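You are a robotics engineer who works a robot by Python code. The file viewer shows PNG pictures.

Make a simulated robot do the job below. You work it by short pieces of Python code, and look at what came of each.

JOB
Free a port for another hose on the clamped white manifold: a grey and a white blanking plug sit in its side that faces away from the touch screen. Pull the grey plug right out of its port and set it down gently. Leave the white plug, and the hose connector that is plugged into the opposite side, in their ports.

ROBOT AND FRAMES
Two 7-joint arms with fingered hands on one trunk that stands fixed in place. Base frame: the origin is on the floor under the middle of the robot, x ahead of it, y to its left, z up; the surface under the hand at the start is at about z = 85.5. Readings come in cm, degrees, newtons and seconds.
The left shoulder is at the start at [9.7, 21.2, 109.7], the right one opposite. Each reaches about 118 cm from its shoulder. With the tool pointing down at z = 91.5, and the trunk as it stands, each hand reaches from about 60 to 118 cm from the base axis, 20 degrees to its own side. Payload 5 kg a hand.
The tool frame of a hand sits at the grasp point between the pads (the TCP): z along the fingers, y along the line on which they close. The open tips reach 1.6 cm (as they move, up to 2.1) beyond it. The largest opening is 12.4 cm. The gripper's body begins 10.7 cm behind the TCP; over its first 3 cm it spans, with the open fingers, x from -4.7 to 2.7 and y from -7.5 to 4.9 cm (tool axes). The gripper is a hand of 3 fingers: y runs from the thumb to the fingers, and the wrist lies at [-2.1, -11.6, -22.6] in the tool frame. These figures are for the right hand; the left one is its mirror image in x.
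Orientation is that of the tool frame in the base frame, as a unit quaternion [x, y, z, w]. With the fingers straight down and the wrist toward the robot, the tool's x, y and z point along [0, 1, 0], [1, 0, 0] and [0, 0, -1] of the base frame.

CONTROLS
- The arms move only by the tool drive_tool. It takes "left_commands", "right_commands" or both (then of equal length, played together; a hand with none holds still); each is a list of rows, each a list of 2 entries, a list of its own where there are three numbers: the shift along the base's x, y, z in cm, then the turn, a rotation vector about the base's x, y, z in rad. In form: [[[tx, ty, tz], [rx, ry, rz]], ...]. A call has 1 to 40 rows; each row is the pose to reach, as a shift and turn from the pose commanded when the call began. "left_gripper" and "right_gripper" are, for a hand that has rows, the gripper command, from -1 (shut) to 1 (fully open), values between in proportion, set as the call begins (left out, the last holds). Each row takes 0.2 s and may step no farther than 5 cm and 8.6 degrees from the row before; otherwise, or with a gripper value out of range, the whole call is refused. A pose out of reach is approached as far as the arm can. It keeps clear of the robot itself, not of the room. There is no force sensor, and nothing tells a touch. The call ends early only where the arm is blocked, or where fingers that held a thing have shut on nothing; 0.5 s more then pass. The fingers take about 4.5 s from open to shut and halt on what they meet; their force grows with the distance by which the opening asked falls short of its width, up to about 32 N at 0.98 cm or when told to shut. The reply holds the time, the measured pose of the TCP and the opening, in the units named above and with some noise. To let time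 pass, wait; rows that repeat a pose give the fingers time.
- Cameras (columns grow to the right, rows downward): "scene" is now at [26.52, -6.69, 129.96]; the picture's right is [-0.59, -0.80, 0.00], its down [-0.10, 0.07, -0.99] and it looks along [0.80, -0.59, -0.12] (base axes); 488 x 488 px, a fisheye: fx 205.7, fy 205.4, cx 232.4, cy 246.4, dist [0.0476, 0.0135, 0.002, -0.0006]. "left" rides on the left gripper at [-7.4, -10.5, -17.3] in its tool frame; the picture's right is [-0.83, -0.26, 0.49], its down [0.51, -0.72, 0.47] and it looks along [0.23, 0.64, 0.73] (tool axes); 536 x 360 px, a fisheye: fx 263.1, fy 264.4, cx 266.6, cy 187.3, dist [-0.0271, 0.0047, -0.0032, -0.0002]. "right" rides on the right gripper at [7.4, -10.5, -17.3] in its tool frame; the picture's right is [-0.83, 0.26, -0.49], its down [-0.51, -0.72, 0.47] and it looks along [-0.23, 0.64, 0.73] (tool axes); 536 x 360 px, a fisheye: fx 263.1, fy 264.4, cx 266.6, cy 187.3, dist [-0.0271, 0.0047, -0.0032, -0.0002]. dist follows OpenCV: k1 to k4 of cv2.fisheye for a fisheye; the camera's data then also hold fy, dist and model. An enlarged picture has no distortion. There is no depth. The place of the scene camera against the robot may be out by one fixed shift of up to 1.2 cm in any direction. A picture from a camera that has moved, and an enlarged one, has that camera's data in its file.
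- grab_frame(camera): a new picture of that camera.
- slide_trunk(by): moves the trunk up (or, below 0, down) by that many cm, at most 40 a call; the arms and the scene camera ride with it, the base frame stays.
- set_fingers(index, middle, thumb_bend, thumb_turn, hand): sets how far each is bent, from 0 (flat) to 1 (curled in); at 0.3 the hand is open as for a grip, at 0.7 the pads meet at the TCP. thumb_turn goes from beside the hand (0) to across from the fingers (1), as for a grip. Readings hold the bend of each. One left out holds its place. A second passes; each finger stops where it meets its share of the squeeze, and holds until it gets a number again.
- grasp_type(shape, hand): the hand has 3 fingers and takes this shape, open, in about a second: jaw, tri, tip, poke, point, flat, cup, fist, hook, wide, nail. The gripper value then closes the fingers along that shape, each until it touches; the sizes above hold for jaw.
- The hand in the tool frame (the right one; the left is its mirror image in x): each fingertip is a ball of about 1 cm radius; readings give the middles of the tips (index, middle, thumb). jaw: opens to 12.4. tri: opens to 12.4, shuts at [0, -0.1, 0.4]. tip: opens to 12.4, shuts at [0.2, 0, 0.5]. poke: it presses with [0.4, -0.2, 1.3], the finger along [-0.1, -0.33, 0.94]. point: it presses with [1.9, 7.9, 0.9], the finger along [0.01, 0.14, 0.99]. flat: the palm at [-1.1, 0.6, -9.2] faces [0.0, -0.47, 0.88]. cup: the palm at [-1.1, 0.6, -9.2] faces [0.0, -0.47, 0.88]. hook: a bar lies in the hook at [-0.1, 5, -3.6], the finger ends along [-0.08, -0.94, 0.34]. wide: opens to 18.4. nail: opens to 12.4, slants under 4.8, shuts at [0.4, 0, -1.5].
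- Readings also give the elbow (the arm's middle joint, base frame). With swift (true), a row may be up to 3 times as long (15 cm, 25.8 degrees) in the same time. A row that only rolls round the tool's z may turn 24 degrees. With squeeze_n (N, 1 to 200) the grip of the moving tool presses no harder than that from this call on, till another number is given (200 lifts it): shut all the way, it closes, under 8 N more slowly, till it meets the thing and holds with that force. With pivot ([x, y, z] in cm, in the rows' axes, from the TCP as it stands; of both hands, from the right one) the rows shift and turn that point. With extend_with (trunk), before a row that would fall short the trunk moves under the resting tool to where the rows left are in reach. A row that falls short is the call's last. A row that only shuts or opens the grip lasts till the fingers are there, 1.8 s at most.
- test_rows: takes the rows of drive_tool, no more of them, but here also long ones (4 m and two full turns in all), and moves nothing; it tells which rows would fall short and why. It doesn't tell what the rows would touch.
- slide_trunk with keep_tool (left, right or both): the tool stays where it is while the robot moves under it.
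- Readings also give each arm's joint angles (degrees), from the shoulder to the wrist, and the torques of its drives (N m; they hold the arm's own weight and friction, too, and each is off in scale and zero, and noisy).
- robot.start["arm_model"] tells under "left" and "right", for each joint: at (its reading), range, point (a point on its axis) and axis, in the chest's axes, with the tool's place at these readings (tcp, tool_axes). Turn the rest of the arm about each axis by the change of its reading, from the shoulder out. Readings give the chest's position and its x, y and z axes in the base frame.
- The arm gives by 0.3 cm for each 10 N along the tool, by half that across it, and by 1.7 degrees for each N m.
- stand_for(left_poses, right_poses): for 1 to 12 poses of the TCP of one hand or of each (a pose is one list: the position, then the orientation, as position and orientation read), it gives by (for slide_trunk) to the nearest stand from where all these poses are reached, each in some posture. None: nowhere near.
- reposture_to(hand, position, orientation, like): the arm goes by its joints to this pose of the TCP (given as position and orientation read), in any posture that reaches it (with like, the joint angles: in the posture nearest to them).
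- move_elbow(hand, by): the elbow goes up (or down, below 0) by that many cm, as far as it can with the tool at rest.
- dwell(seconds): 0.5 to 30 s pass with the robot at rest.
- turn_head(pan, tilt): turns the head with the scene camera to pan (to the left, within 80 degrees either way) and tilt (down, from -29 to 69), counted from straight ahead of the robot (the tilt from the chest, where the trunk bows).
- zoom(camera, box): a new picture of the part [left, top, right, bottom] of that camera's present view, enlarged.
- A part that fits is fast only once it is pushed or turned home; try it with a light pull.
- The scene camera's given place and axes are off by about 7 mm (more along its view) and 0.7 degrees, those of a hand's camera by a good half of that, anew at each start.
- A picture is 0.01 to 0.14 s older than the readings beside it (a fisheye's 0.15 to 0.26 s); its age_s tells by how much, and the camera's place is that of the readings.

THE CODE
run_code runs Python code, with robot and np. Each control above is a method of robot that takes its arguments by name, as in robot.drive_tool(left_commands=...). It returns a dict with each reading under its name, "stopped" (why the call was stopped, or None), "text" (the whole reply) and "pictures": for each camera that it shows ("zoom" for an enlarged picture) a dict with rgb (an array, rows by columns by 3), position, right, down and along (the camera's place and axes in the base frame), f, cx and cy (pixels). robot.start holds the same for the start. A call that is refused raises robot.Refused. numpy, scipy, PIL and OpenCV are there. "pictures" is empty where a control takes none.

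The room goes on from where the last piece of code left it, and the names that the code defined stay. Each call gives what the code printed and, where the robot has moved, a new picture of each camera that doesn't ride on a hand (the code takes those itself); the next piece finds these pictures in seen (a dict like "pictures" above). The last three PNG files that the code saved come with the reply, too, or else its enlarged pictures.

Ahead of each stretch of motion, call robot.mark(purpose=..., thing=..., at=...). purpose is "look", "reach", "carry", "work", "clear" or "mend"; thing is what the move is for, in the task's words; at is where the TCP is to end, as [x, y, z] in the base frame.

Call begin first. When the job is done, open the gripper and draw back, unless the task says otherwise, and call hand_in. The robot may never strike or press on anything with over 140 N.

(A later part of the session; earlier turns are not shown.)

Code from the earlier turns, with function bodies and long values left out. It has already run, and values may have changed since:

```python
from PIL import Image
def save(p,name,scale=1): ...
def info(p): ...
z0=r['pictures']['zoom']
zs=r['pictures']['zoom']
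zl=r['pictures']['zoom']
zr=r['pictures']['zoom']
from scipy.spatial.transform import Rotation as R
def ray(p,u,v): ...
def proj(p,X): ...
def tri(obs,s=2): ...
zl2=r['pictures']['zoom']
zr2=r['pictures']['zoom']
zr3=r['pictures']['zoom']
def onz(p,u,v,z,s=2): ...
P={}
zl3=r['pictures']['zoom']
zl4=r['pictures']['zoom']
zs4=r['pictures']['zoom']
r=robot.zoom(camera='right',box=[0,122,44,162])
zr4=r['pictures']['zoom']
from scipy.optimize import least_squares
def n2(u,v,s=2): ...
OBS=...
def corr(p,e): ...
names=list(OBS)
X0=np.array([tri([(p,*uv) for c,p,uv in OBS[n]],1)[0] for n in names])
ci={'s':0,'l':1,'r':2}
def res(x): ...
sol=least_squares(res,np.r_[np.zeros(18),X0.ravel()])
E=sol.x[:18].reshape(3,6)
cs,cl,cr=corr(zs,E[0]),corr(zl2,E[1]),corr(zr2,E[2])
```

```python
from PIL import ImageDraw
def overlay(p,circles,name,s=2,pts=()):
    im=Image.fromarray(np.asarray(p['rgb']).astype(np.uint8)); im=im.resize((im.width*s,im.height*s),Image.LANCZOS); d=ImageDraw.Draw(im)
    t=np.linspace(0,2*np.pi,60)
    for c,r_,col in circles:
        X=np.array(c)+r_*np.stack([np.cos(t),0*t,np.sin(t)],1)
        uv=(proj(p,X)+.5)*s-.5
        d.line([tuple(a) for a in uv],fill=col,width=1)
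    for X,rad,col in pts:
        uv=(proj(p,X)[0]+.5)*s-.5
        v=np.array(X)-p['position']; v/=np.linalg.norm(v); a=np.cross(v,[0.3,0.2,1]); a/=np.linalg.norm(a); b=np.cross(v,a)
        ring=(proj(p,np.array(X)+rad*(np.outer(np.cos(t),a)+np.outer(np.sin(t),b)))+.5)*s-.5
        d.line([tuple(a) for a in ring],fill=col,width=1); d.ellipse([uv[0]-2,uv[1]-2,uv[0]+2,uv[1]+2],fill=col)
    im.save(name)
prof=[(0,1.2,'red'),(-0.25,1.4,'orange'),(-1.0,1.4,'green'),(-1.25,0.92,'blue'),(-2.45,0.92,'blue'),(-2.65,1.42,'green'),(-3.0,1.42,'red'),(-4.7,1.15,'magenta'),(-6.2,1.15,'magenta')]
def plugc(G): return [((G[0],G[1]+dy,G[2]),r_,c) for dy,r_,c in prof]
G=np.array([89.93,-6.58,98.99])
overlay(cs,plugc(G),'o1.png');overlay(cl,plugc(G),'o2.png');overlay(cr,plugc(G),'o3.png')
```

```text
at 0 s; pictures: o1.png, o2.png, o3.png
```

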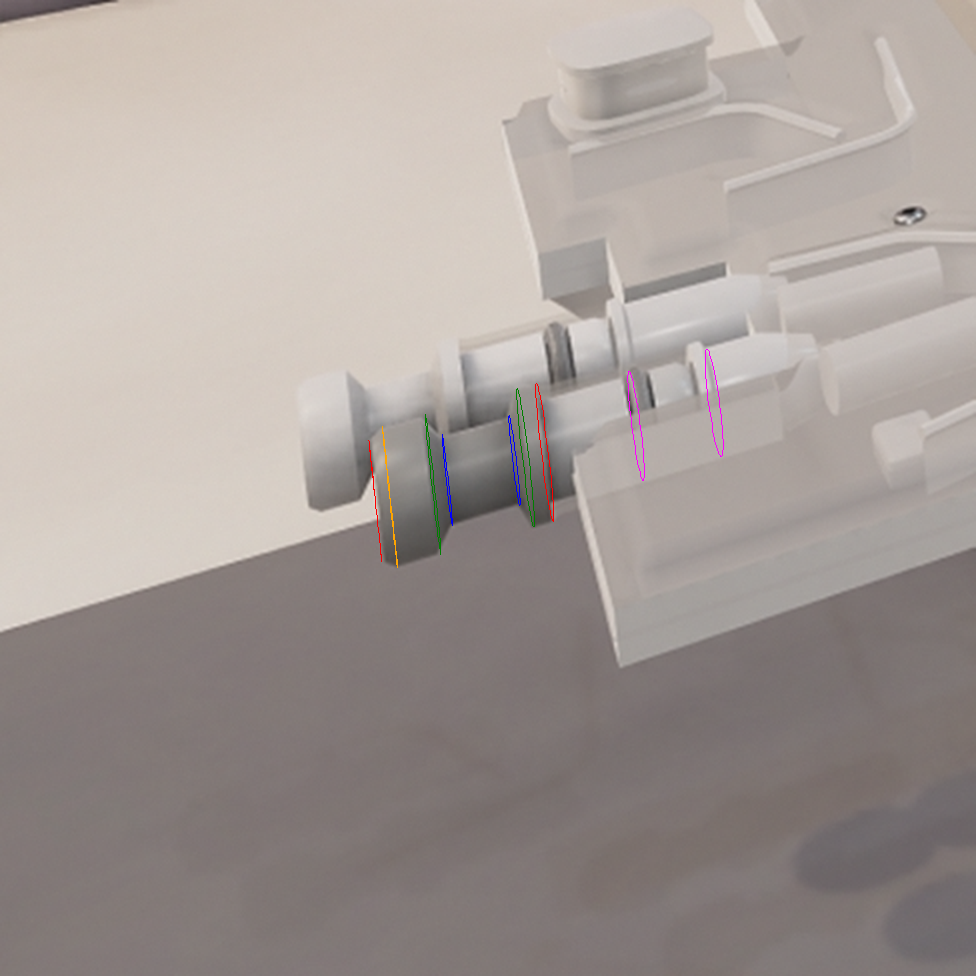

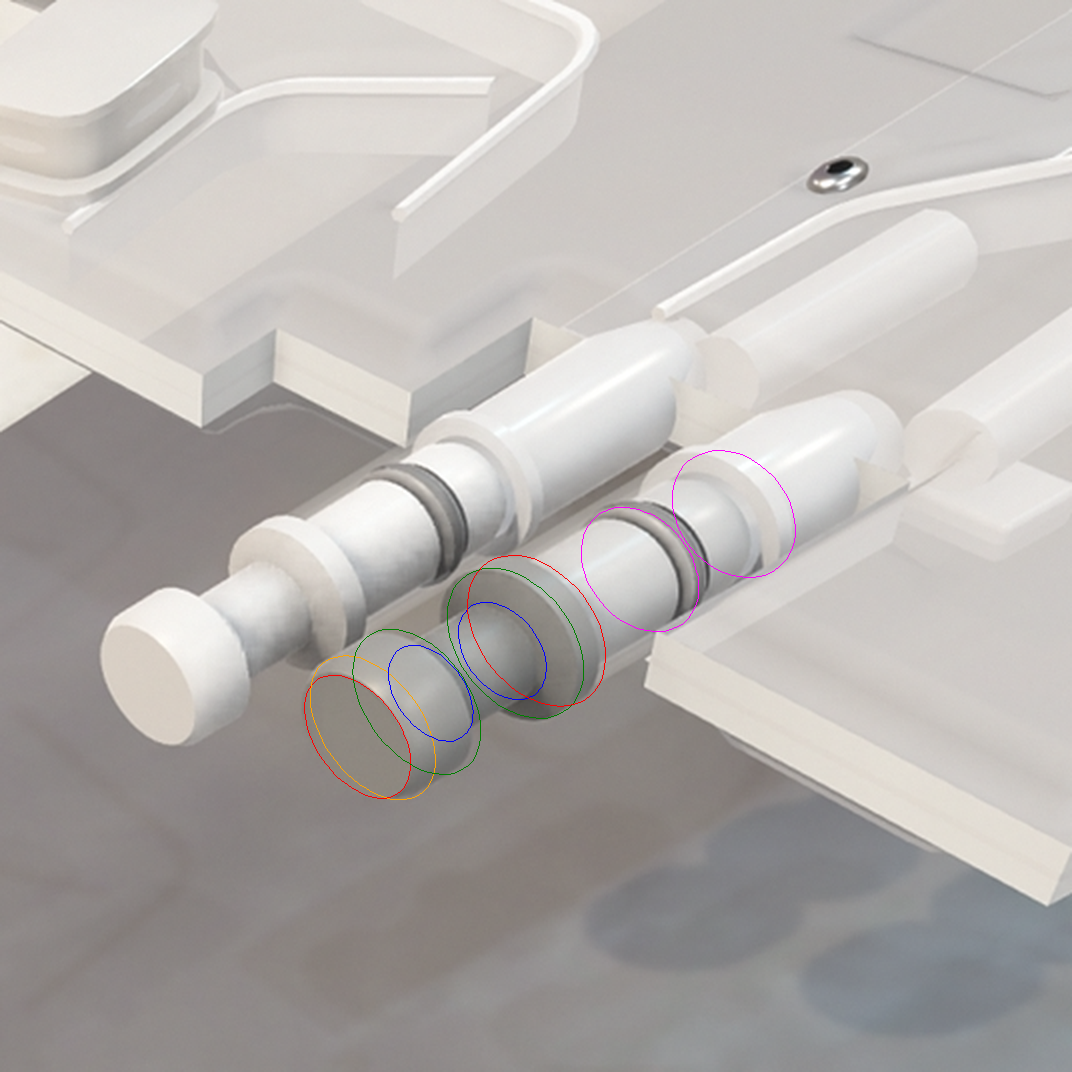

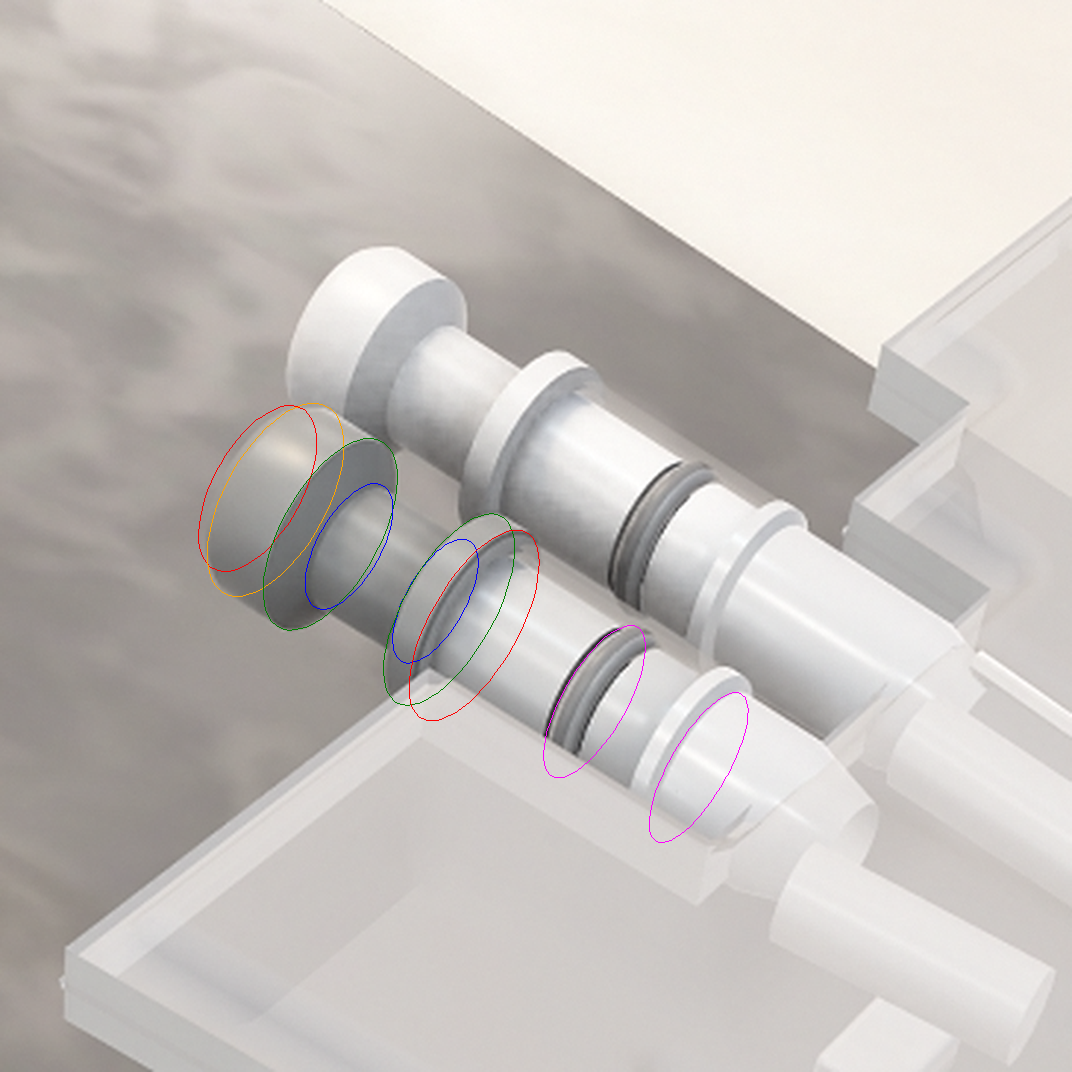

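```python
def Rtool(a,psi):
    a=np.radians(a);psi=np.radians(psi)
    y=np.array([np.sin(a),0,np.cos(a)])
    z=np.cos(psi)*np.array([np.cos(a),0,-np.sin(a)])+np.sin(psi)*np.array([0,-1,0])
    return R.from_matrix(np.c_[np.cross(y,z),y,z])
cur_p=np.array(robot.start['left_position']); cur_R=R.from_quat(robot.start['left_orientation'])
N=np.array([90.0,-8.55,98.95])
def row(p,Rr): return [list(map(float,np.array(p)-cur_p)),list(map(float,(Rr*cur_R.inv()).as_rotvec()))]
for a,psi in[(20,30),(25,30),(20,45),(15,20)]:
    Rg=Rtool(a,psi); T=N-Rg.apply([-0.2,0,0.5])
    pre=T+np.array([-4,7,1])
    rows=[row(pre,Rg),row(T,Rg),row(T+[0,6,0],Rg),row([84,5,87.8],Rtool(90,psi))]
    r=robot.test_rows(left_commands=rows)
    print(a,psi,'wrist',(T+Rg.apply([2.1,-11.6,-22.6])).round(1),'cam',(T+Rg.apply([-7.4,-10.5,-17.3])).round(1)); print(r['text'])
```

```text
20 30 wrist [68.3  5.  94.5] cam [68.5 -5.9 95.6]
every row is in reach
left fingertips at the last pose, as now bent (base frame): [[91.1, 4.1, 87.8], [91.1, 6.2, 86.5], [76.8, 4.9, 87.5]]
25 30 wrist [68.   5.  96.4] cam [68.3 -5.9 97.5]
every row is in reach
left fingertips at the last pose, as now bent (base frame): [[91.1, 4.1, 87.8], [91.1, 6.2, 86.5], [76.8, 4.9, 87.5]]
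20 45 wrist [72.2  9.4 93.1] cam [69.8 -1.1 95.1]
every row is in reach
left fingertips at the last pose, as now bent (base frame): [[91.1, 4.1, 88.0], [91.1, 5.8, 86.2], [76.8, 4.9, 87.5]]
15 20 wrist [66.8  1.5 93.2] cam [68.7 -9.2 93.8]
every row is in reach
left fingertips at the last pose, as now bent (base frame): [[91.1, 4.1, 87.6], [91.1, 6.4, 86.7], [76.8, 5.0, 87.5]]
at 0 s; pictures: scene
```

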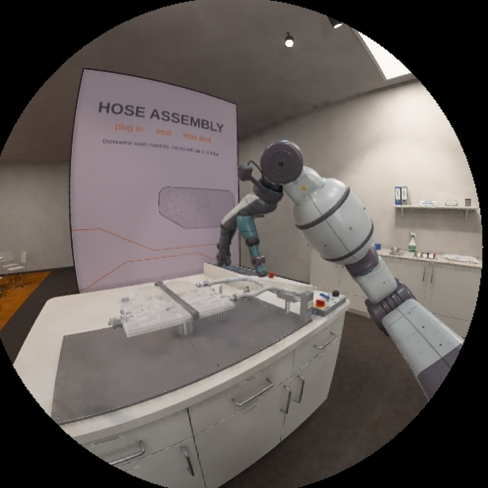

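```python
AM=robot.start['arm_model']['left']
def fk(q,st=robot.start):
    Rm=np.eye(3);t=np.zeros(3);pts=[]
    for i in range(7):
        p=np.array(AM['point'][i]);ax=np.array(AM['axis'][i]);ax=ax/np.linalg.norm(ax)
        pts.append(Rm@p+t)
        Ri=R.from_rotvec(ax*np.radians(q[i]-AM['at'][i])).as_matrix()
        t=t+Rm@(p-Ri@p);Rm=Rm@Ri
    C=np.array(st['chest axes']).T;c=np.array(st['chest position'])
    return C@(Rm@np.array(AM['tcp'])+t)+c, R.from_matrix(C@Rm@np.array(AM['tool_axes']).T), np.array(pts)@C.T+c
def ik(p,Rr,q0):
    lo,hi=np.array(AM['range']).T
    def f(q):
        a,b,_=fk(q); return np.r_[a-p,np.degrees((b*Rr.inv()).as_rotvec()),0.01*(q-q0)]
    return least_squares(f,np.clip(q0,lo+.01,hi-.01),bounds=(lo,hi)).x
Rg=Rtool(24,28); T=N-Rg.apply([-0.2,0,0.5]); pre=T+np.array([-4,6,1.8])
q=np.array(AM['at'])
for s in np.linspace(0,1,9):
    q=ik(cur_p+(pre-cur_p)*s,R.from_rotvec((Rg*cur_R.inv()).as_rotvec()*s)*cur_R,q); _,_,pts=fk(q); print(q.round(0),pts[3].round(0),pts[5].round(0),pts[6].round(0))
robot.mark(purpose='reach',thing='grey plug',at=[float(v) for v in T])
r=robot.grasp_type(shape='tip',hand='left'); print(r['text'])
r=robot.grab_frame(camera='left'); save(r['pictures']['left'],'l1.png',2)
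```

```text
[ 118.   43.  -37.  107.   63. -115.   44.] [ 46.  52. 108.] [ 61.  26. 141.] [ 65.  26. 136.]
[ 113.   43.  -36.  113.   59. -106.   46.] [ 46.  52. 105.] [ 60.  25. 137.] [ 64.  24. 133.]
[108.  43. -36. 117.  52. -98.  48.] [ 45.  52. 101.] [ 59.  23. 132.] [ 63.  22. 129.]
[103.  42. -36. 121.  44. -88.  50.] [45. 52. 98.] [ 59.  21. 127.] [ 63.  20. 124.]
[ 97.  41. -37. 123.  34. -79.  52.] [44. 51. 94.] [ 59.  19. 121.] [ 64.  18. 120.]
[ 91.  39. -38. 124.  23. -68.  54.] [43. 49. 90.] [ 59.  17. 116.] [ 64.  16. 115.]
[ 84.  36. -39. 123.  11. -58.  56.] [42. 47. 85.] [ 60.  15. 110.] [ 65.  13. 110.]
[ 78.  31. -38. 119.  -1. -46.  58.] [40. 44. 80.] [ 62.  13. 104.] [ 67.  11. 105.]
[ 71.  24. -35. 114. -14. -32.  60.] [38. 38. 75.] [64. 10. 98.] [69.  8. 99.]
t: 0.9
left_position: [73.01, 24.06, 118.12]
left_orientation: [0.707, 0.707, -0.001, 0.0]
left_width: 11.88
left_shape: tip
left_bend: [0.32, 0.9, 0.3, 0.97]
left_fingertips: [[-0.09, 6.71, 0.39], [1.24, -0.4, -5.11], [-0.03, -7.21, 0.2]]
left_joint angles: [118.1, 42.4, -36.9, 107.2, 63.0, -115.2, 43.5]
left_joint torques: [37.4, 0.82, 12.07, 1.69, -0.57, 0.99, 0.21]
left_elbow: [46.44, 51.84, 107.8]
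right_position: [64.12, -36.07, 118.13]
right_orientation: [0.707, 0.707, 0.0, -0.001]
right_width: 12.37
right_shape: jaw
right_bend: [0.3, 0.3, 0.3, 0.97]
right_fingertips: [[0.95, 7.12, 0.42], [-1.61, 7.18, 0.51], [0.01, -7.23, 0.2]]
right_joint angles: [114.2, 60.6, -30.5, 115.0, -104.4, 111.9, -140.2]
right_joint torques: [30.39, 6.94, 12.82, -2.58, -0.58, -1.51, -0.21]
right_elbow: [35.01, -61.86, 107.54]
trunk travel left (down, up): [-28.6, 27.8]
chest position: [8.15, -0.09, 110.84]
chest axes: [[0.8126, 0.0, -0.5828], [0.0, 1.0, 0.0], [0.5828, 0.0, 0.8126]]
head pan, tilt: [-36.5, 7.0]
at 1 s; pictures: scene, l1.png
```

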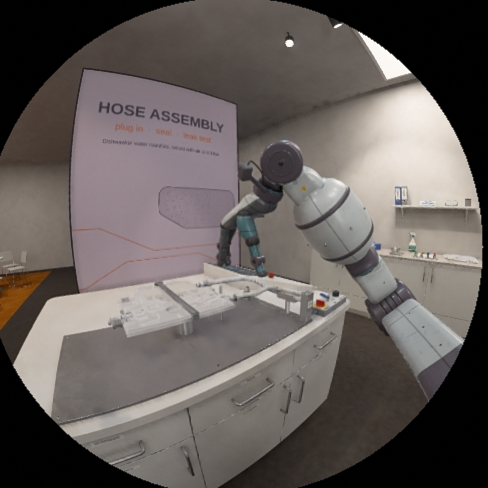

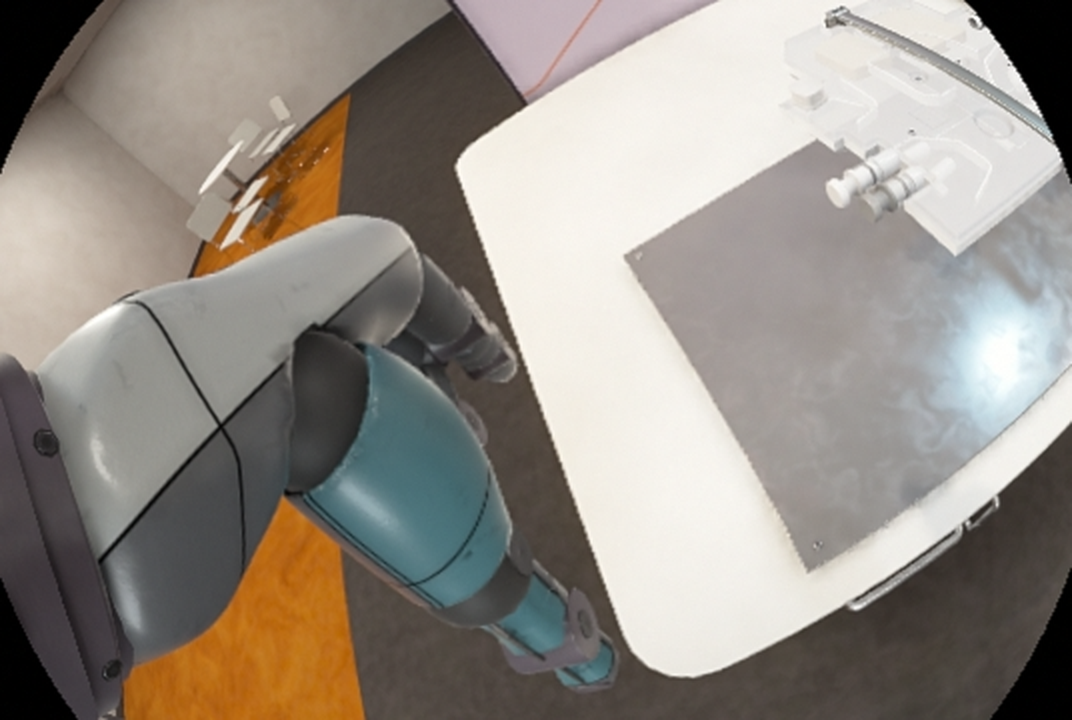

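```python
print('edge',onz(zs4,10,458,85.0,1),onz(zs4,480,152,85.0,1),onz(zl4,330,533,85.0,1),onz(zl4,534,442,85.0,1))
# forearm radius check on right arm in the scene picture
sc=seen['scene']; el=np.array([35.01,-61.86,107.54]); wr=np.array([64.12,-36.07,118.13])+R.from_quat([.707,.707,0,0]).apply([-2.1,-11.6,-22.6])
u=(el-wr)/np.linalg.norm(el-wr)
FA=[(0,4.5),(6,4.5),(11,5.5),(15,7.3),(19,7.3),(23,6.5),(30,4),(44,5.5)]
overlay(sc,[],'fa.png',2,pts=[(wr+u*s,rad,'red') for s,rad in FA])
def clear(pts,xe=65.0,zt=85.8):
    el,wr=pts[3],pts[5];u=(el-wr)/np.linalg.norm(el-wr)
    return min(np.hypot(max(xe-(wr+u*s)[0],0),max((wr+u*s)[2]-zt,0))-rad for s,rad in FA)
for a,psi in[(24,28),(30,25),(30,15),(33,20)]:
    Rg=Rtool(a,psi); T=N-Rg.apply([-0.2,0,0.5]); q=np.array(AM['at'])
    for s in np.linspace(0,1,9): q=ik(cur_p+(T-cur_p)*s,R.from_rotvec((Rg*cur_R.inv()).as_rotvec()*s)*cur_R,q)
    _,_,pts=fk(q); print(a,psi,q.round(0),pts[3].round(0),pts[5].round(1),round(clear(pts),1))
    lo,hi=np.array(AM['range']).T
    for ez in (70,80,90,100):
        def f(qq):
            p_,R_,pp=fk(qq); return np.r_[p_-T,np.degrees((R_*Rg.inv()).as_rotvec()),pp[3][2]-ez]
        qq=least_squares(f,q,bounds=(lo,hi)).x; _,_,pts=fk(qq); print('    ',qq.round(0),pts[3].round(0),round(clear(pts),1))
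r=robot.test_rows(left_commands=[row(T,Rg)]); print({k:v for k,v in r.items() if k!='pictures'})
print(robot.stand_for(left_poses=[list(map(float,np.r_[T,Rg.as_quat()]))])['text'])
```

```text
edge [64.77 19.41 85.  ] [65.45  2.58 85.  ] [64.9  14.25 85.  ] [65.12  9.55 85.  ]
24 28 [ 74.  17. -39. 105. -21. -30.  63.] [41. 33. 75.] [67.7  4.3 96.2] -0.2
     [ 66.   3. -24. 105.  -1. -27.  27.] [37. 22. 70.] 0.6
     [ 81.  24. -49. 105. -29. -34.  80.] [44. 38. 80.] 0.1
     [ 96.  32. -69. 105. -35. -43. 103.] [47. 43. 90.] 2.0
     [112.  34. -90. 105. -36. -52. 119.] [ 50.  45. 100.] 4.8
30 25 [ 80.  20. -45. 107. -17. -41.  66.] [44. 35. 79.] [67.   3.3 98.9] 1.3
     [ 66.  -3. -20. 107.   0. -36.  20.] [37. 18. 70.] 1.7
     [ 82.  22. -47. 107. -18. -42.  70.] [44. 36. 80.] 1.5
     [ 97.  30. -67. 107. -23. -48.  93.] [48. 42. 90.] 3.7
     [112.  33. -86. 107. -24. -53. 110.] [ 51.  44. 100.] 6.6
30 15 [ 87.  22. -55. 107. -23. -55.  73.] [47. 36. 83.] [65.5 -0.3 99.8] 2.9
     [ 65.  -8. -21. 107. -15. -41.  22.] [36. 13. 70.] 3.1
     [ 83.  19. -49. 107. -23. -53.  66.] [45. 34. 80.] 2.4
     [ 97.  27. -68. 107. -23. -60.  85.] [49. 40. 90.] 4.4
     [112.  30. -86. 107. -20. -65. 100.] [ 52.  42. 100.] 7.3
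33 20 [ 85.  22. -51. 107. -17. -51.  69.] [46. 36. 82.] [ 66.2   1.5 100.6] 2.8
     [ 65. -10. -17. 107.  -5. -42.  14.] [36. 12. 70.] 2.9
     [ 82.  19. -47. 107. -16. -50.  65.] [45. 35. 80.] 2.6
     [ 97.  28. -66. 107. -17. -55.  86.] [49. 41. 90.] 4.7
     [112.  32. -85. 107. -17. -59. 102.] [ 51.  43. 100.] 7.8
{'stopped': None, 'text': 'every row is in reach\nleft fingertips at the last pose, as now bent (base frame): [[93.6, -8.4, 104.5], [85.8, -5.2, 101.1], [85.9, -8.2, 92.9]]', 'every row is in reach': '', 'left fingertips at the last pose, as now bent (base frame)': [[93.6, -8.4, 104.5], [85.8, -5.2, 101.1], [85.9, -8.2, 92.9]]}
by: 0.0
at 1 s; pictures: scene, fa.png
```

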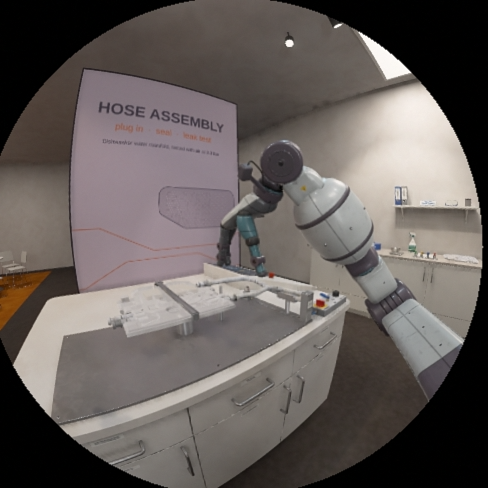

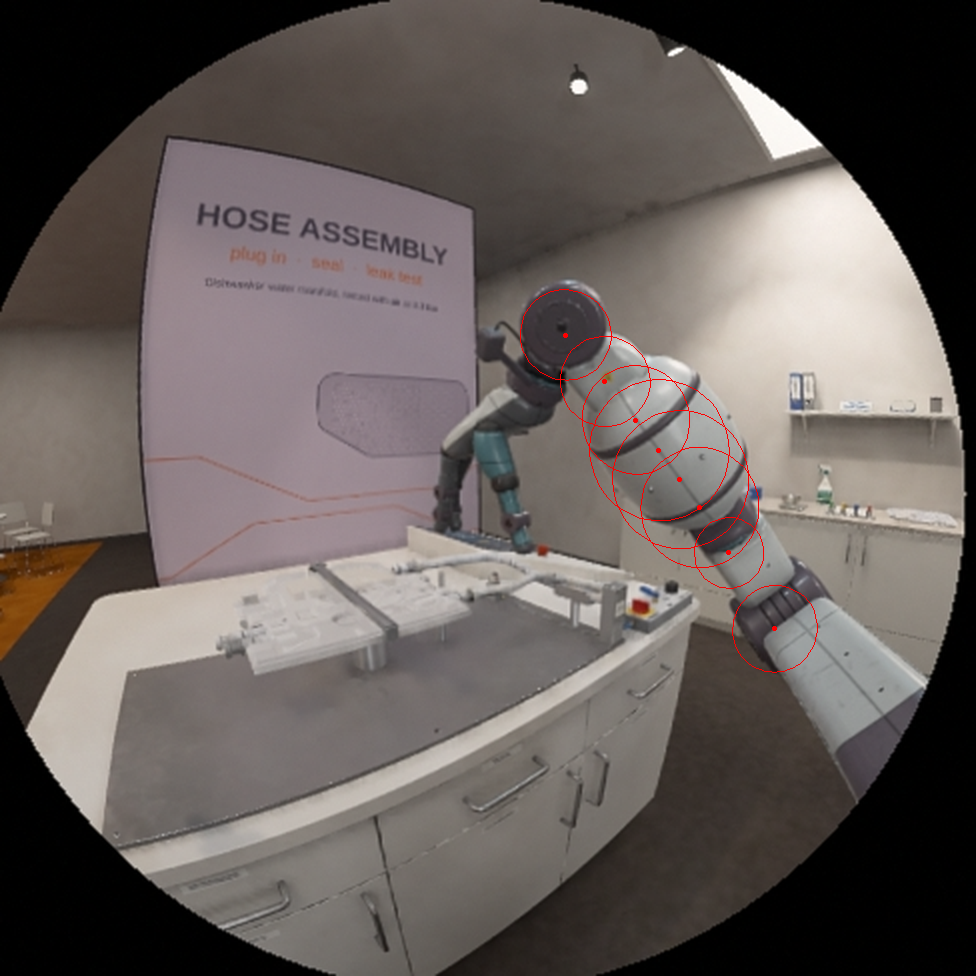

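```python
def ease(n):
    s=np.arange(1,n+1)/n; return s*s*(3-2*s)
def show(r):
    for k in('stopped','t','left_position','left_orientation','left_width','left_bend','left_fingertips','left_joint angles','left_joint torques','left_elbow','chest position'): print(k,r[k])
def play(poses,**kw):
    global cur_p,cur_R,last
    r=robot.drive_tool(left_commands=[row(p,Rr) for p,Rr in poses],**kw); last=r
    if r['stopped'] is None: cur_p,cur_R=np.array(poses[-1][0],float),poses[-1][1]
    else: cur_p,cur_R=np.array(r['left_position']),R.from_quat(r['left_orientation']); print(r['text'])
    show(r); return r
def line(p,Rr,n):
    rv=(Rr*cur_R.inv()).as_rotvec()
    return [(cur_p+(np.array(p)-cur_p)*s,R.from_rotvec(rv*s)*cur_R) for s in ease(n)]
def zoom_at(cam,X,half):
    p=robot.grab_frame(camera=cam)['pictures'][cam]; u,v=proj(p,X)[0]; H,W=p['rgb'].shape[:2]
    b=[max(0,u-half),max(0,v-half),min(W,u+half),min(H,v+half)]
    return robot.zoom(camera=cam,box=[int(round(x)) for x in b])['pictures']['zoom']
Rg=Rtool(28,22); T=N-Rg.apply([-0.2,0,0.6])
W1=T-Rg.apply([0,0,12])+np.array([0,1.0,0.5])
robot.mark(purpose='reach',thing='grey plug',at=[float(v) for v in T])
r=play(line(W1,Rg,16),left_gripper=-0.2)
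l2=robot.grab_frame(camera='left')['pictures']['left']; save(l2,'l2.png',2)
zl5=zoom_at('left',N+[-2,-1,0],60); save(zl5,'zl5.png',2)
```

```text
stopped None
t 4.6
left_position [79.72, -2.47, 104.76]
left_orientation [0.664, 0.525, 0.241, 0.474]
left_width 5.09
left_bend [0.53, 0.93, 0.54, 1.0]
left_fingertips [[-0.07, 3.48, 0.54], [1.27, -0.43, -5.69], [-0.03, -3.55, 0.28]]
left_joint angles [84.3, 32.9, -50.6, 124.9, -15.9, -55.6, 72.8]
left_joint torques [33.94, 1.87, 14.24, 8.62, -1.36, 1.16, 0.38]
left_elbow [42.38, 44.71, 84.0]
chest position [8.14, -0.1, 110.89]
at 5 s; pictures: scene, l2.png, zl5.png
```

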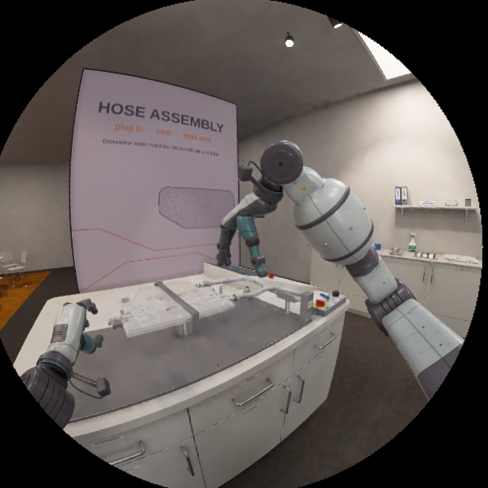

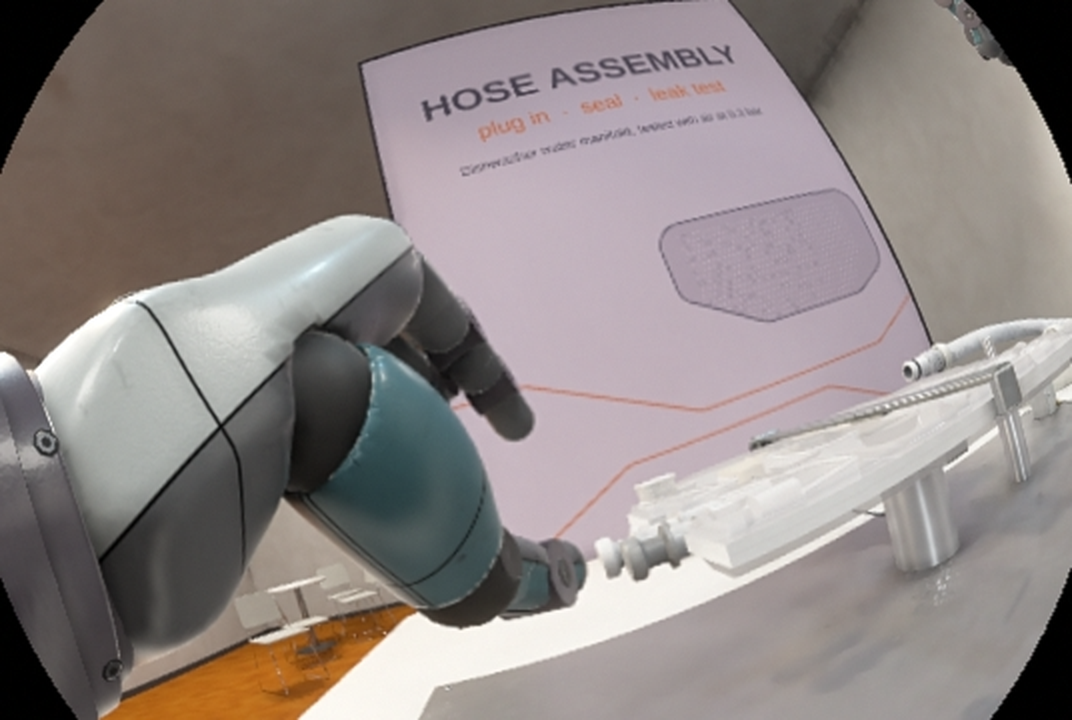

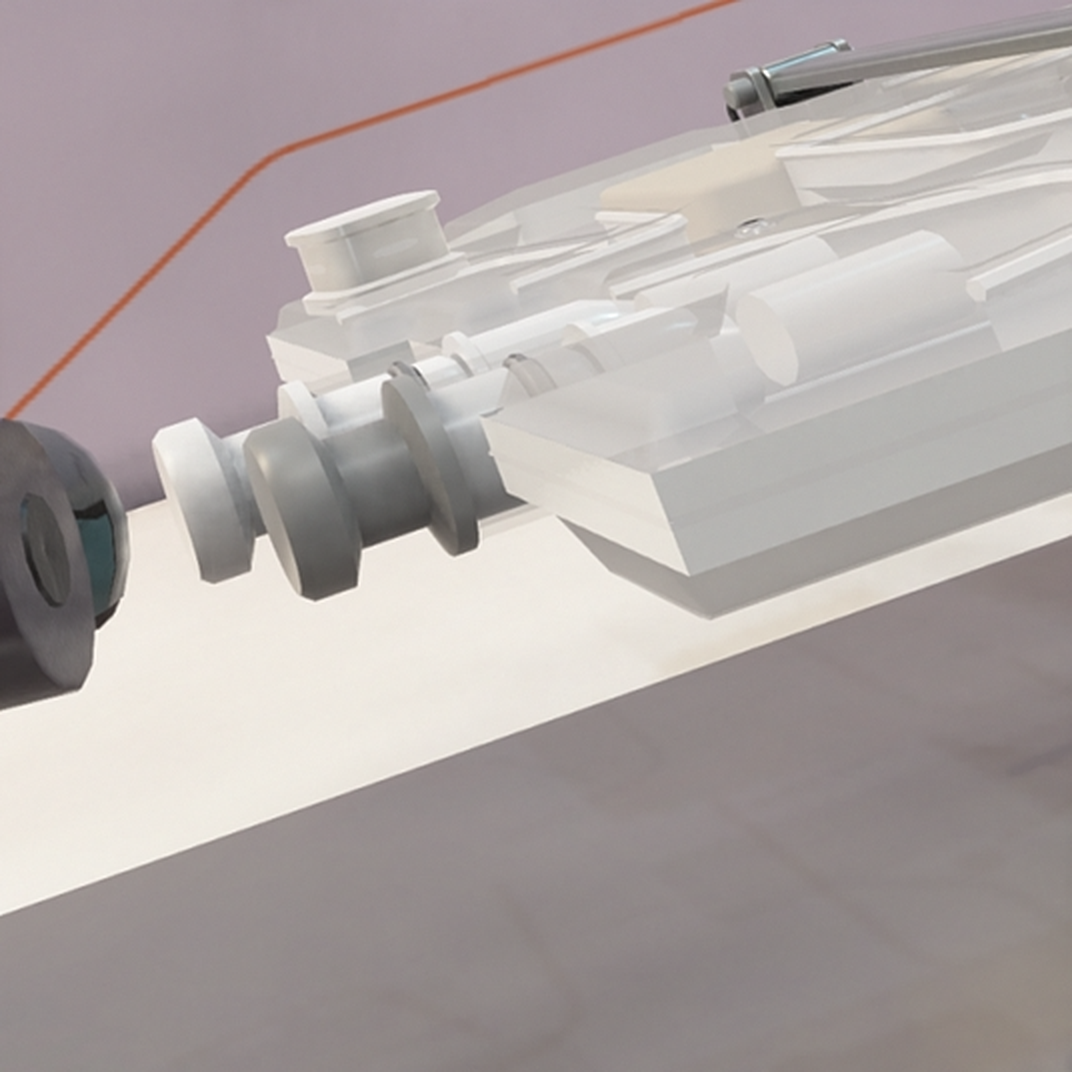

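```python
def tips(r,p=None,Rr=None):
    p=cur_p if p is None else p; Rr=cur_R if Rr is None else Rr
    return p+Rr.apply(np.array(r['left_fingertips']))
st1=last; tp1=tips(st1,np.array(st1['left_position']),R.from_quat(st1['left_orientation'])); print(tp1, tips(st1), W1)
zl6=zoom_at('left',(tp1[0]+tp1[2])/2,60); zr6=zoom_at('right',(tp1[0]+tp1[2])/2,35); zs6=zoom_at('scene',(tp1[0]+tp1[2])/2,30)
zl7=zoom_at('left',[114,14,86],30)
pp=[(t,1.0,'red') for t in tp1]
overlay(zl6,[],'a.png',2,pp);overlay(zr6,[],'b.png',2,pp);overlay(zs6,[],'c.png',2,pp)
```

```text
[[ 81.7710215   -2.73364747 107.61143838]
 [ 75.28372595   0.84926673 106.62436073]
 [ 78.27397083  -2.60796801 101.50857501]] [[ 81.80378326  -2.91171058 107.74934952]
 [ 75.31114605   0.66451486 106.77319706]
 [ 78.30377826  -2.77722551 101.64836773]] [ 79.75110172  -2.64452015 104.89943588]
at 5 s; pictures: a.png, b.png, c.png
```

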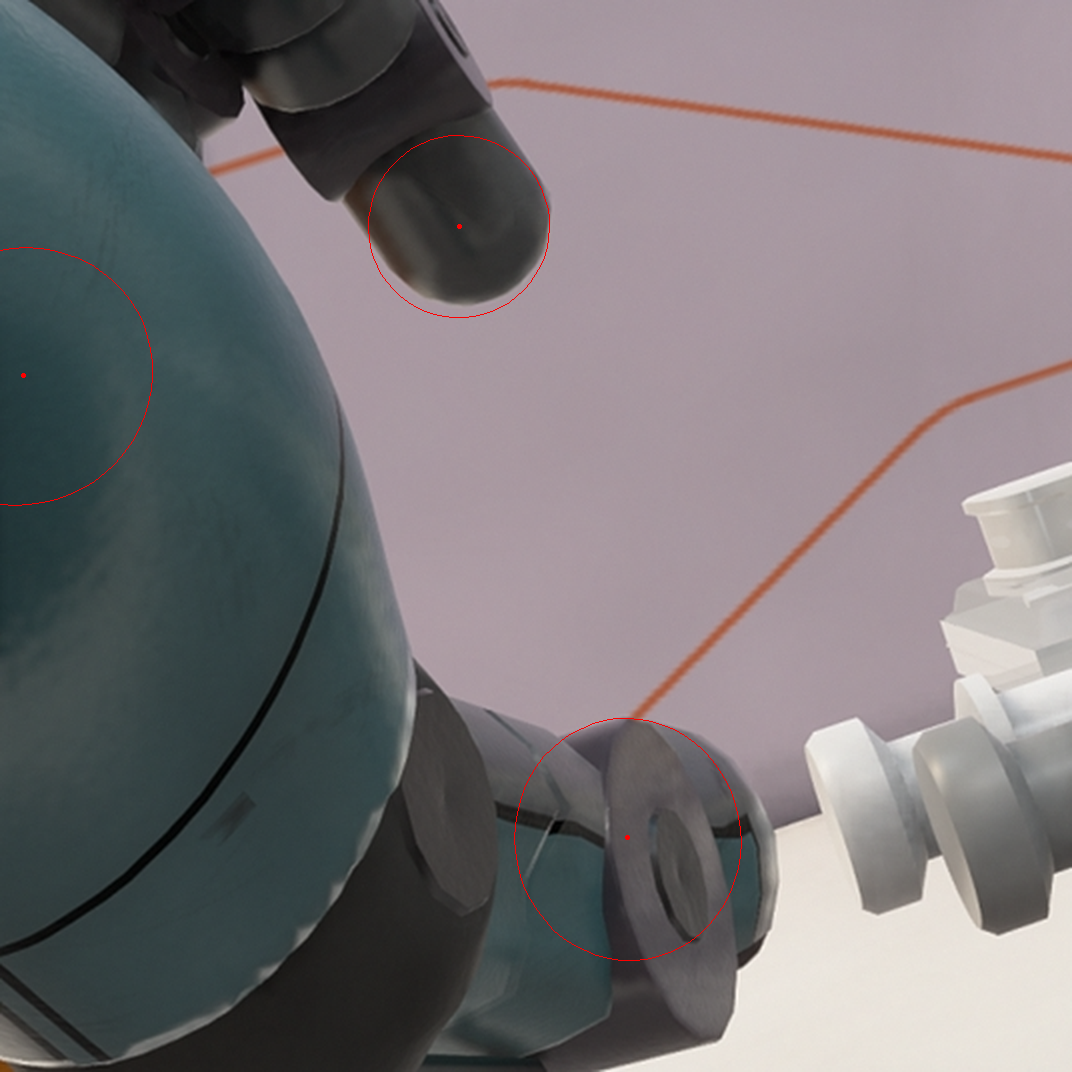

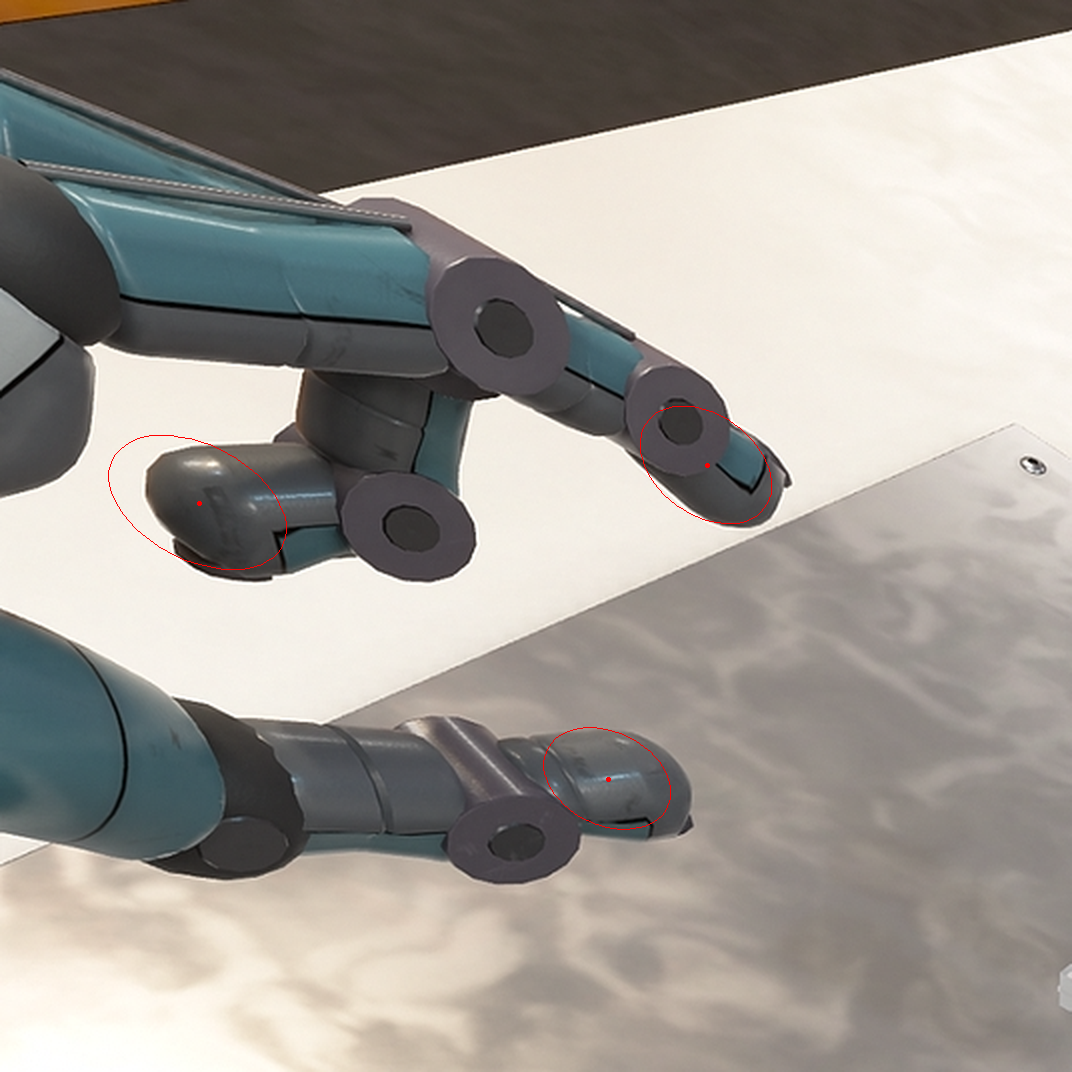

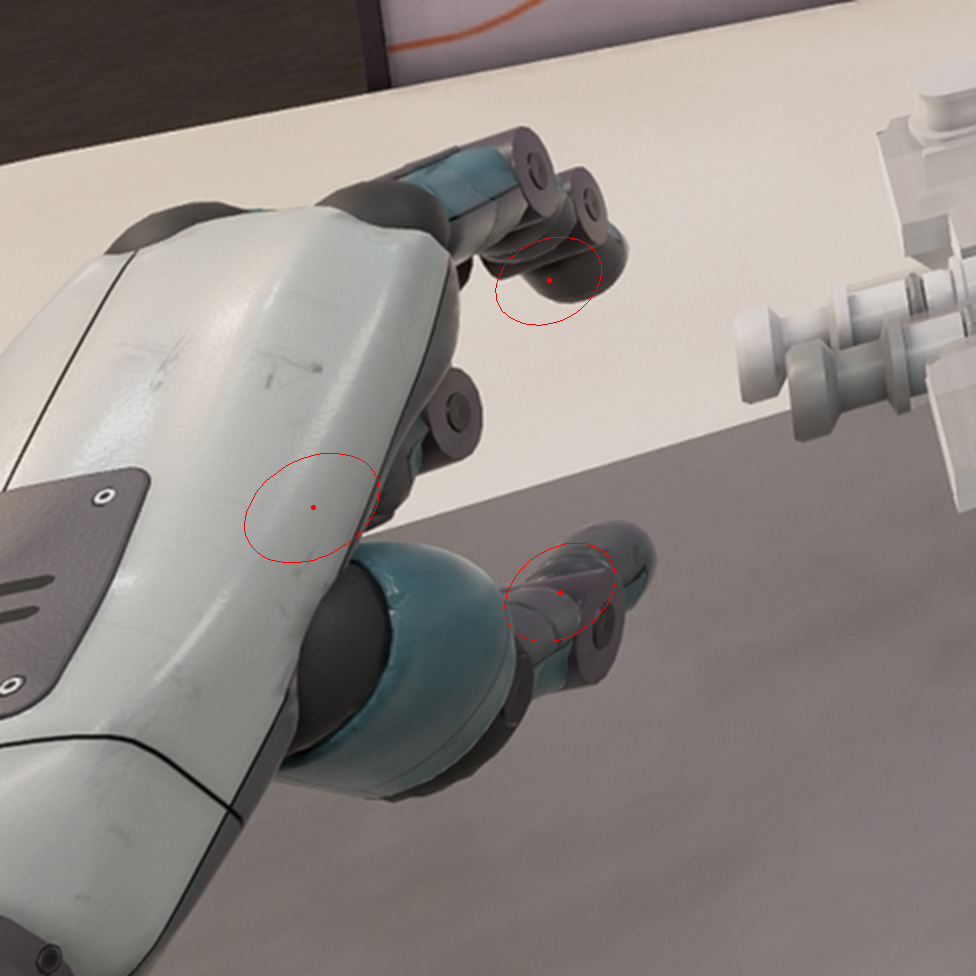

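```python
save(zl7,'zl7.png',2)
def corr(p,e):
    q=dict(p); B=np.c_[p['right'],p['down'],p['along']]; Rm=R.from_rotvec(B@e[3:6]).as_matrix()
    q['position']=np.array(p['position'])+B@e[:3]
    for k in('right','down','along'): q[k]=Rm@np.array(p[k])
    return q
OBS['c0bot']+=[('l',zl5,n2(690,576))]
OBS['c0top']+=[('l',zl5,n2(651,474))]
OBS['c1top']+=[('l',zl5,n2(480,417))]
OBS['n1top']+=[('l',zl5,n2(349,361))]
OBS['n2top']+=[('l',zl5,n2(410,340))]
OBS['screw']+=[('l',zl5,n2(751,222))]
OBS['ghead']=[('s',zs,n2(409,493)),('l',zl2,n2(387,714)),('r',zr2,n2(301,518)),('l',zl5,n2(303,510))]
OBS['whead']=[('s',zs,n2(331,441)),('l',zl2,n2(175,666)),('l',zl5,n2(203,500))]
OBS['gcol']=[('s',zs,n2(534,456)),('l',zl2,n2(520,638)),('l',zl5,n2(431,465))]
TIP=[('l',zl6,n2(458,217),tp1[0],7),('r',zr6,n2(716,468),tp1[0],4),('s',zs6,n2(577,260),tp1[0],3),('l',zl6,n2(655,840),tp1[2],10),('r',zr6,n2(625,784),tp1[2],4),('s',zs6,n2(603,569),tp1[2],3)]
def bundle():
    global names,E,D
    names=list(OBS); X0=np.array([tri([(p,*uv) for c,p,uv in OBS[n]],1)[0] for n in names])
    def res(x):
        E=x[:18].reshape(3,6); X=x[18:].reshape(-1,3); out=[]
        for n,Xi in zip(names,X):
            for c,p,uv in OBS[n]:
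                out+=list((proj(corr(p,E[ci[c]]),Xi)[0]-uv)/(1.5))
        for c,p,uv,Xi,sg in TIP: out+=list((proj(corr(p,E[ci[c]]),Xi)[0]-uv)/sg)
        out+=list(E[0,:3]/0.7)+list(E[0,3:]/np.radians(0.45))
        for i in(1,2): out+=list(E[i,:3]/0.25)+list(E[i,3:]/np.radians(0.27))
        D=dict(zip(names,X))
        tops=[D[k][2] for k in names if k.endswith('top')]
        out+=list((np.array(tops)-np.mean(tops))/0.03)
        out+=[(D['farc'][2]-D['nearc'][2])/0.03,(D['fars'][2]-D['nears'][2])/0.03]
        return np.array(out)
    sol=least_squares(res,np.r_[np.zeros(18),X0.ravel()])
    E=sol.x[:18].reshape(3,6); print(np.c_[E[:,:3],np.degrees(E[:,3:])].round(2), sol.cost)
    D=dict(zip(names,sol.x[18:].reshape(-1,3)))
    sd=np.sqrt(np.diag(np.linalg.inv(sol.jac.T@sol.jac)))[18:].reshape(-1,3)
    for n,s_ in zip(names,sd): print(n,D[n].round(2),s_.round(2))
bundle()
print((proj(corr(zl7,E[1]),np.array([D['farc'],D['fars']]))+.5)*2-.5)
```

```text
[[-0.41  0.53 -0.04 -0.23 -0.09  0.52]
 [-0.02  0.07  0.49 -0.15 -0.03  0.22]
 [ 0.24  0.15 -0.41  0.06 -0.18 -0.16]] 16.7146735692044
screw [ 94.46 -17.75  99.98] [0.15 0.07 0.07]
c0bot [ 81.54 -10.07  98.07] [0.1  0.06 0.07]
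c0top [ 81.55 -10.06  99.24] [0.1  0.06 0.07]
c1top [ 88.55 -10.04  99.22] [0.11 0.06 0.07]
n1top [ 99.27 -10.33  99.25] [0.15 0.07 0.07]
n2top [ 99.25 -11.74  99.25] [0.15 0.07 0.07]
n3top [ 95.98 -11.77  99.24] [0.14 0.07 0.07]
n4top [ 95.93 -13.92  99.25] [0.15 0.07 0.07]
farc [115.32  15.    85.77] [0.24 0.14 0.15]
fars [113.59  13.08  86.02] [0.23 0.13 0.15]
nearc [69.08 14.88 85.77] [0.08 0.08 0.15]
nears [70.85 12.97 86.02] [0.08 0.08 0.15]
ghead [90.39 -7.16 98.46] [0.12 0.07 0.07]
whead [93.93 -5.94 98.46] [0.14 0.07 0.09]
gcol [90.42 -9.44 98.46] [0.13 0.07 0.08]
[[521.81999327 624.65904695]
 [627.99759497 616.35206343]]
at 5 s; pictures: zl7.png
```

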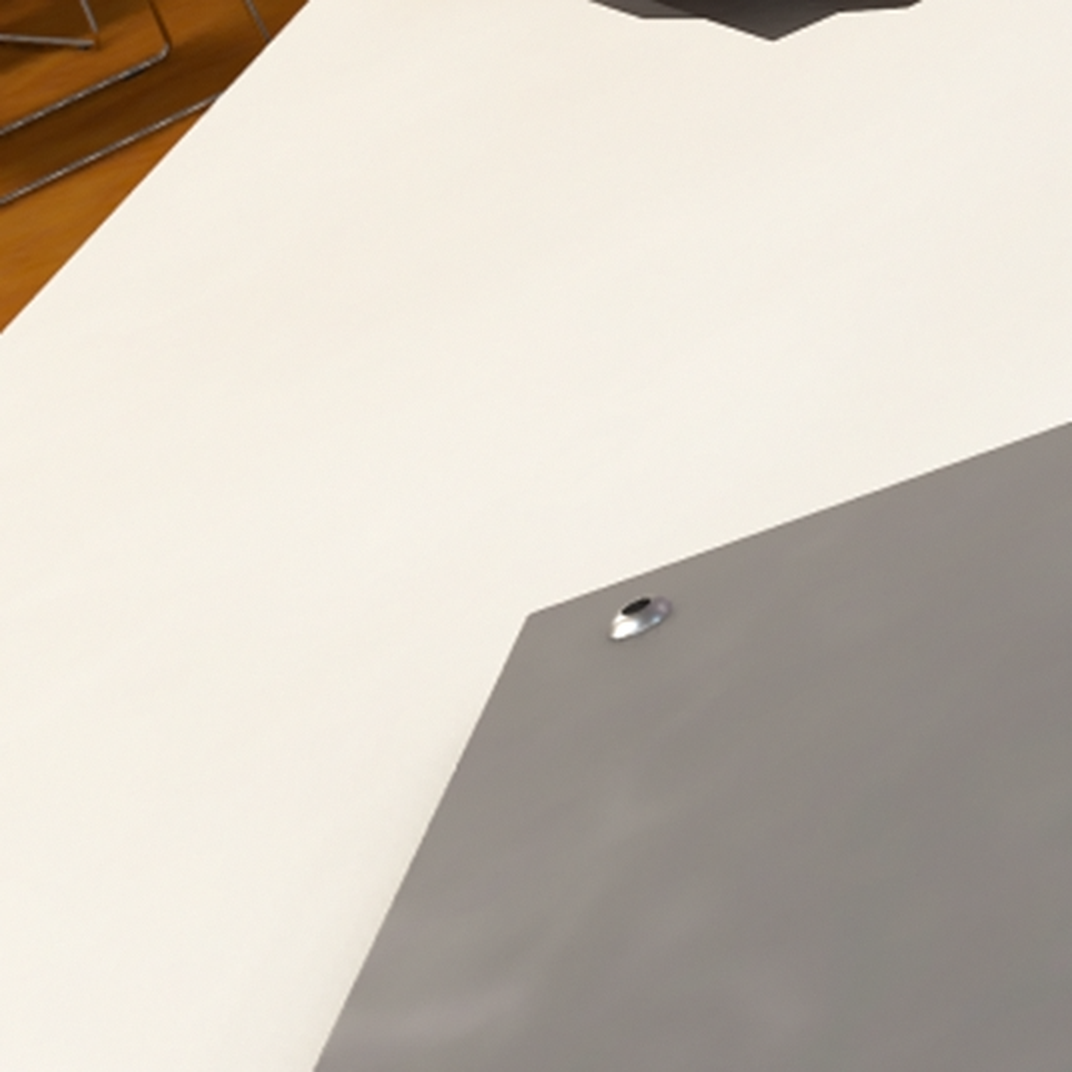

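```python
OBS['farc']+=[('l',zl7,n2(527,615))]; OBS['fars']+=[('l',zl7,n2(636,606))]
bundle()
N=np.array([(D['ghead'][0]+D['gcol'][0])/2, D['gcol'][1]+0.98, (D['ghead'][2]+D['gcol'][2])/2]); print('N',N)
T=N-Rg.apply([-0.08,0,0.45]); print('T',T)
robot.mark(purpose='reach',thing='grey plug',at=[float(v) for v in T])
r=robot.move_elbow(hand='left',by=17); show(r)
FA=[(0,4.5),(6,5),(11,7.3),(15,7.5),(19,7.3),(23,6.5),(30,4),(44,5.5)]
q=np.array(r['left_joint angles'])
for s in np.linspace(0,1,5): q=ik(cur_p+(T-cur_p)*s,Rg,q)
_,_,pts=fk(q); cl_=clear(pts); print('predicted',q.round(0),pts[3].round(0),cl_)
if cl_>2.5 and r['stopped'] is None:
    print('offset',np.array(r['left_position'])-cur_p)
    r=play(line(T,Rg,9))
    st2=r; tp2=tips(r,np.array(r['left_position']),R.from_quat(r['left_orientation']))
    zl8=zoom_at('left',N,60); zr8=zoom_at('right',N,32); zs8=zoom_at('scene',N,25)
    G=N+[0,1.87,0]; pp=[(t,1.0,'red') for t in tp2[[0,2]]]+[((tp2[0]+tp2[2])/2,0.1,'yellow'),(N,0.1,'cyan')]
    overlay(corr(zl8,E[1]),plugc(G),'a.png',2,pp);overlay(corr(zr8,E[2]),plugc(G),'b.png',2,pp);overlay(corr(zs8,E[0]),plugc(G),'c.png',2,pp)
```

```text
[[-0.32  0.51 -0.05 -0.25 -0.15  0.56]
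 [-0.    0.    0.38 -0.23 -0.15  0.26]
 [ 0.31  0.21 -0.42  0.11 -0.23 -0.15]] 18.050390252243734
screw [ 94.5  -17.75  99.97] [0.14 0.07 0.07]
c0bot [ 81.55 -10.07  98.06] [0.1  0.06 0.07]
c0top [ 81.57 -10.06  99.24] [0.09 0.06 0.06]
c1top [ 88.57 -10.04  99.22] [0.11 0.06 0.06]
n1top [ 99.32 -10.32  99.24] [0.15 0.07 0.07]
n2top [ 99.3  -11.73  99.24] [0.15 0.07 0.07]
n3top [ 96.02 -11.76  99.23] [0.14 0.07 0.07]
n4top [ 95.97 -13.91  99.24] [0.14 0.07 0.07]
farc [115.39  15.09  85.78] [0.23 0.12 0.15]
fars [113.66  13.14  86.03] [0.22 0.12 0.14]
nearc [69.06 14.91 85.78] [0.08 0.07 0.15]
nears [70.84 13.01 86.03] [0.08 0.07 0.14]
ghead [90.42 -7.15 98.46] [0.12 0.06 0.07]
whead [93.96 -5.92 98.46] [0.14 0.07 0.08]
gcol [90.45 -9.43 98.45] [0.13 0.07 0.07]
N [90.4354585  -8.4499551  98.45417492]
T [90.0935245  -8.20720742 98.63598445]
stopped None
t 6.3
left_position [79.59, -2.62, 104.72]
left_orientation [0.663, 0.525, 0.242, 0.475]
left_width 5.09
left_bend [0.53, 0.93, 0.54, 1.0]
left_fingertips [[-0.07, 3.48, 0.54], [1.27, -0.43, -5.69], [-0.03, -3.55, 0.28]]
left_joint angles [111.3, 42.4, -82.0, 124.9, -19.5, -63.4, 100.8]
left_joint torques [35.73, 1.24, 16.51, 3.59, -1.51, 0.16, 0.19]
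left_elbow [46.3, 50.84, 100.91]
chest position [8.12, 0.02, 110.86]
predicted [109.  32. -83. 106. -26. -55. 106.] [51. 43. 98.] 4.902311966390868
offset [-0.16110172  0.02452015 -0.17943588]
stopped None
t 8.4
left_position [90.17, -8.12, 98.43]
left_orientation [0.664, 0.525, 0.241, 0.474]
left_width 5.09
left_bend [0.53, 0.93, 0.54, 1.0]
left_fingertips [[-0.07, 3.48, 0.54], [1.27, -0.43, -5.69], [-0.03, -3.55, 0.28]]
left_joint angles [108.3, 31.9, -83.4, 105.5, -26.8, -55.3, 106.2]
left_joint torques [40.63, 0.25, 18.49, 5.94, -1.42, -0.16, 0.26]
left_elbow [50.37, 43.12, 97.77]
chest position [8.12, 0.03, 110.86]
at 8 s; pictures: scene, a.png, b.png, c.png
```

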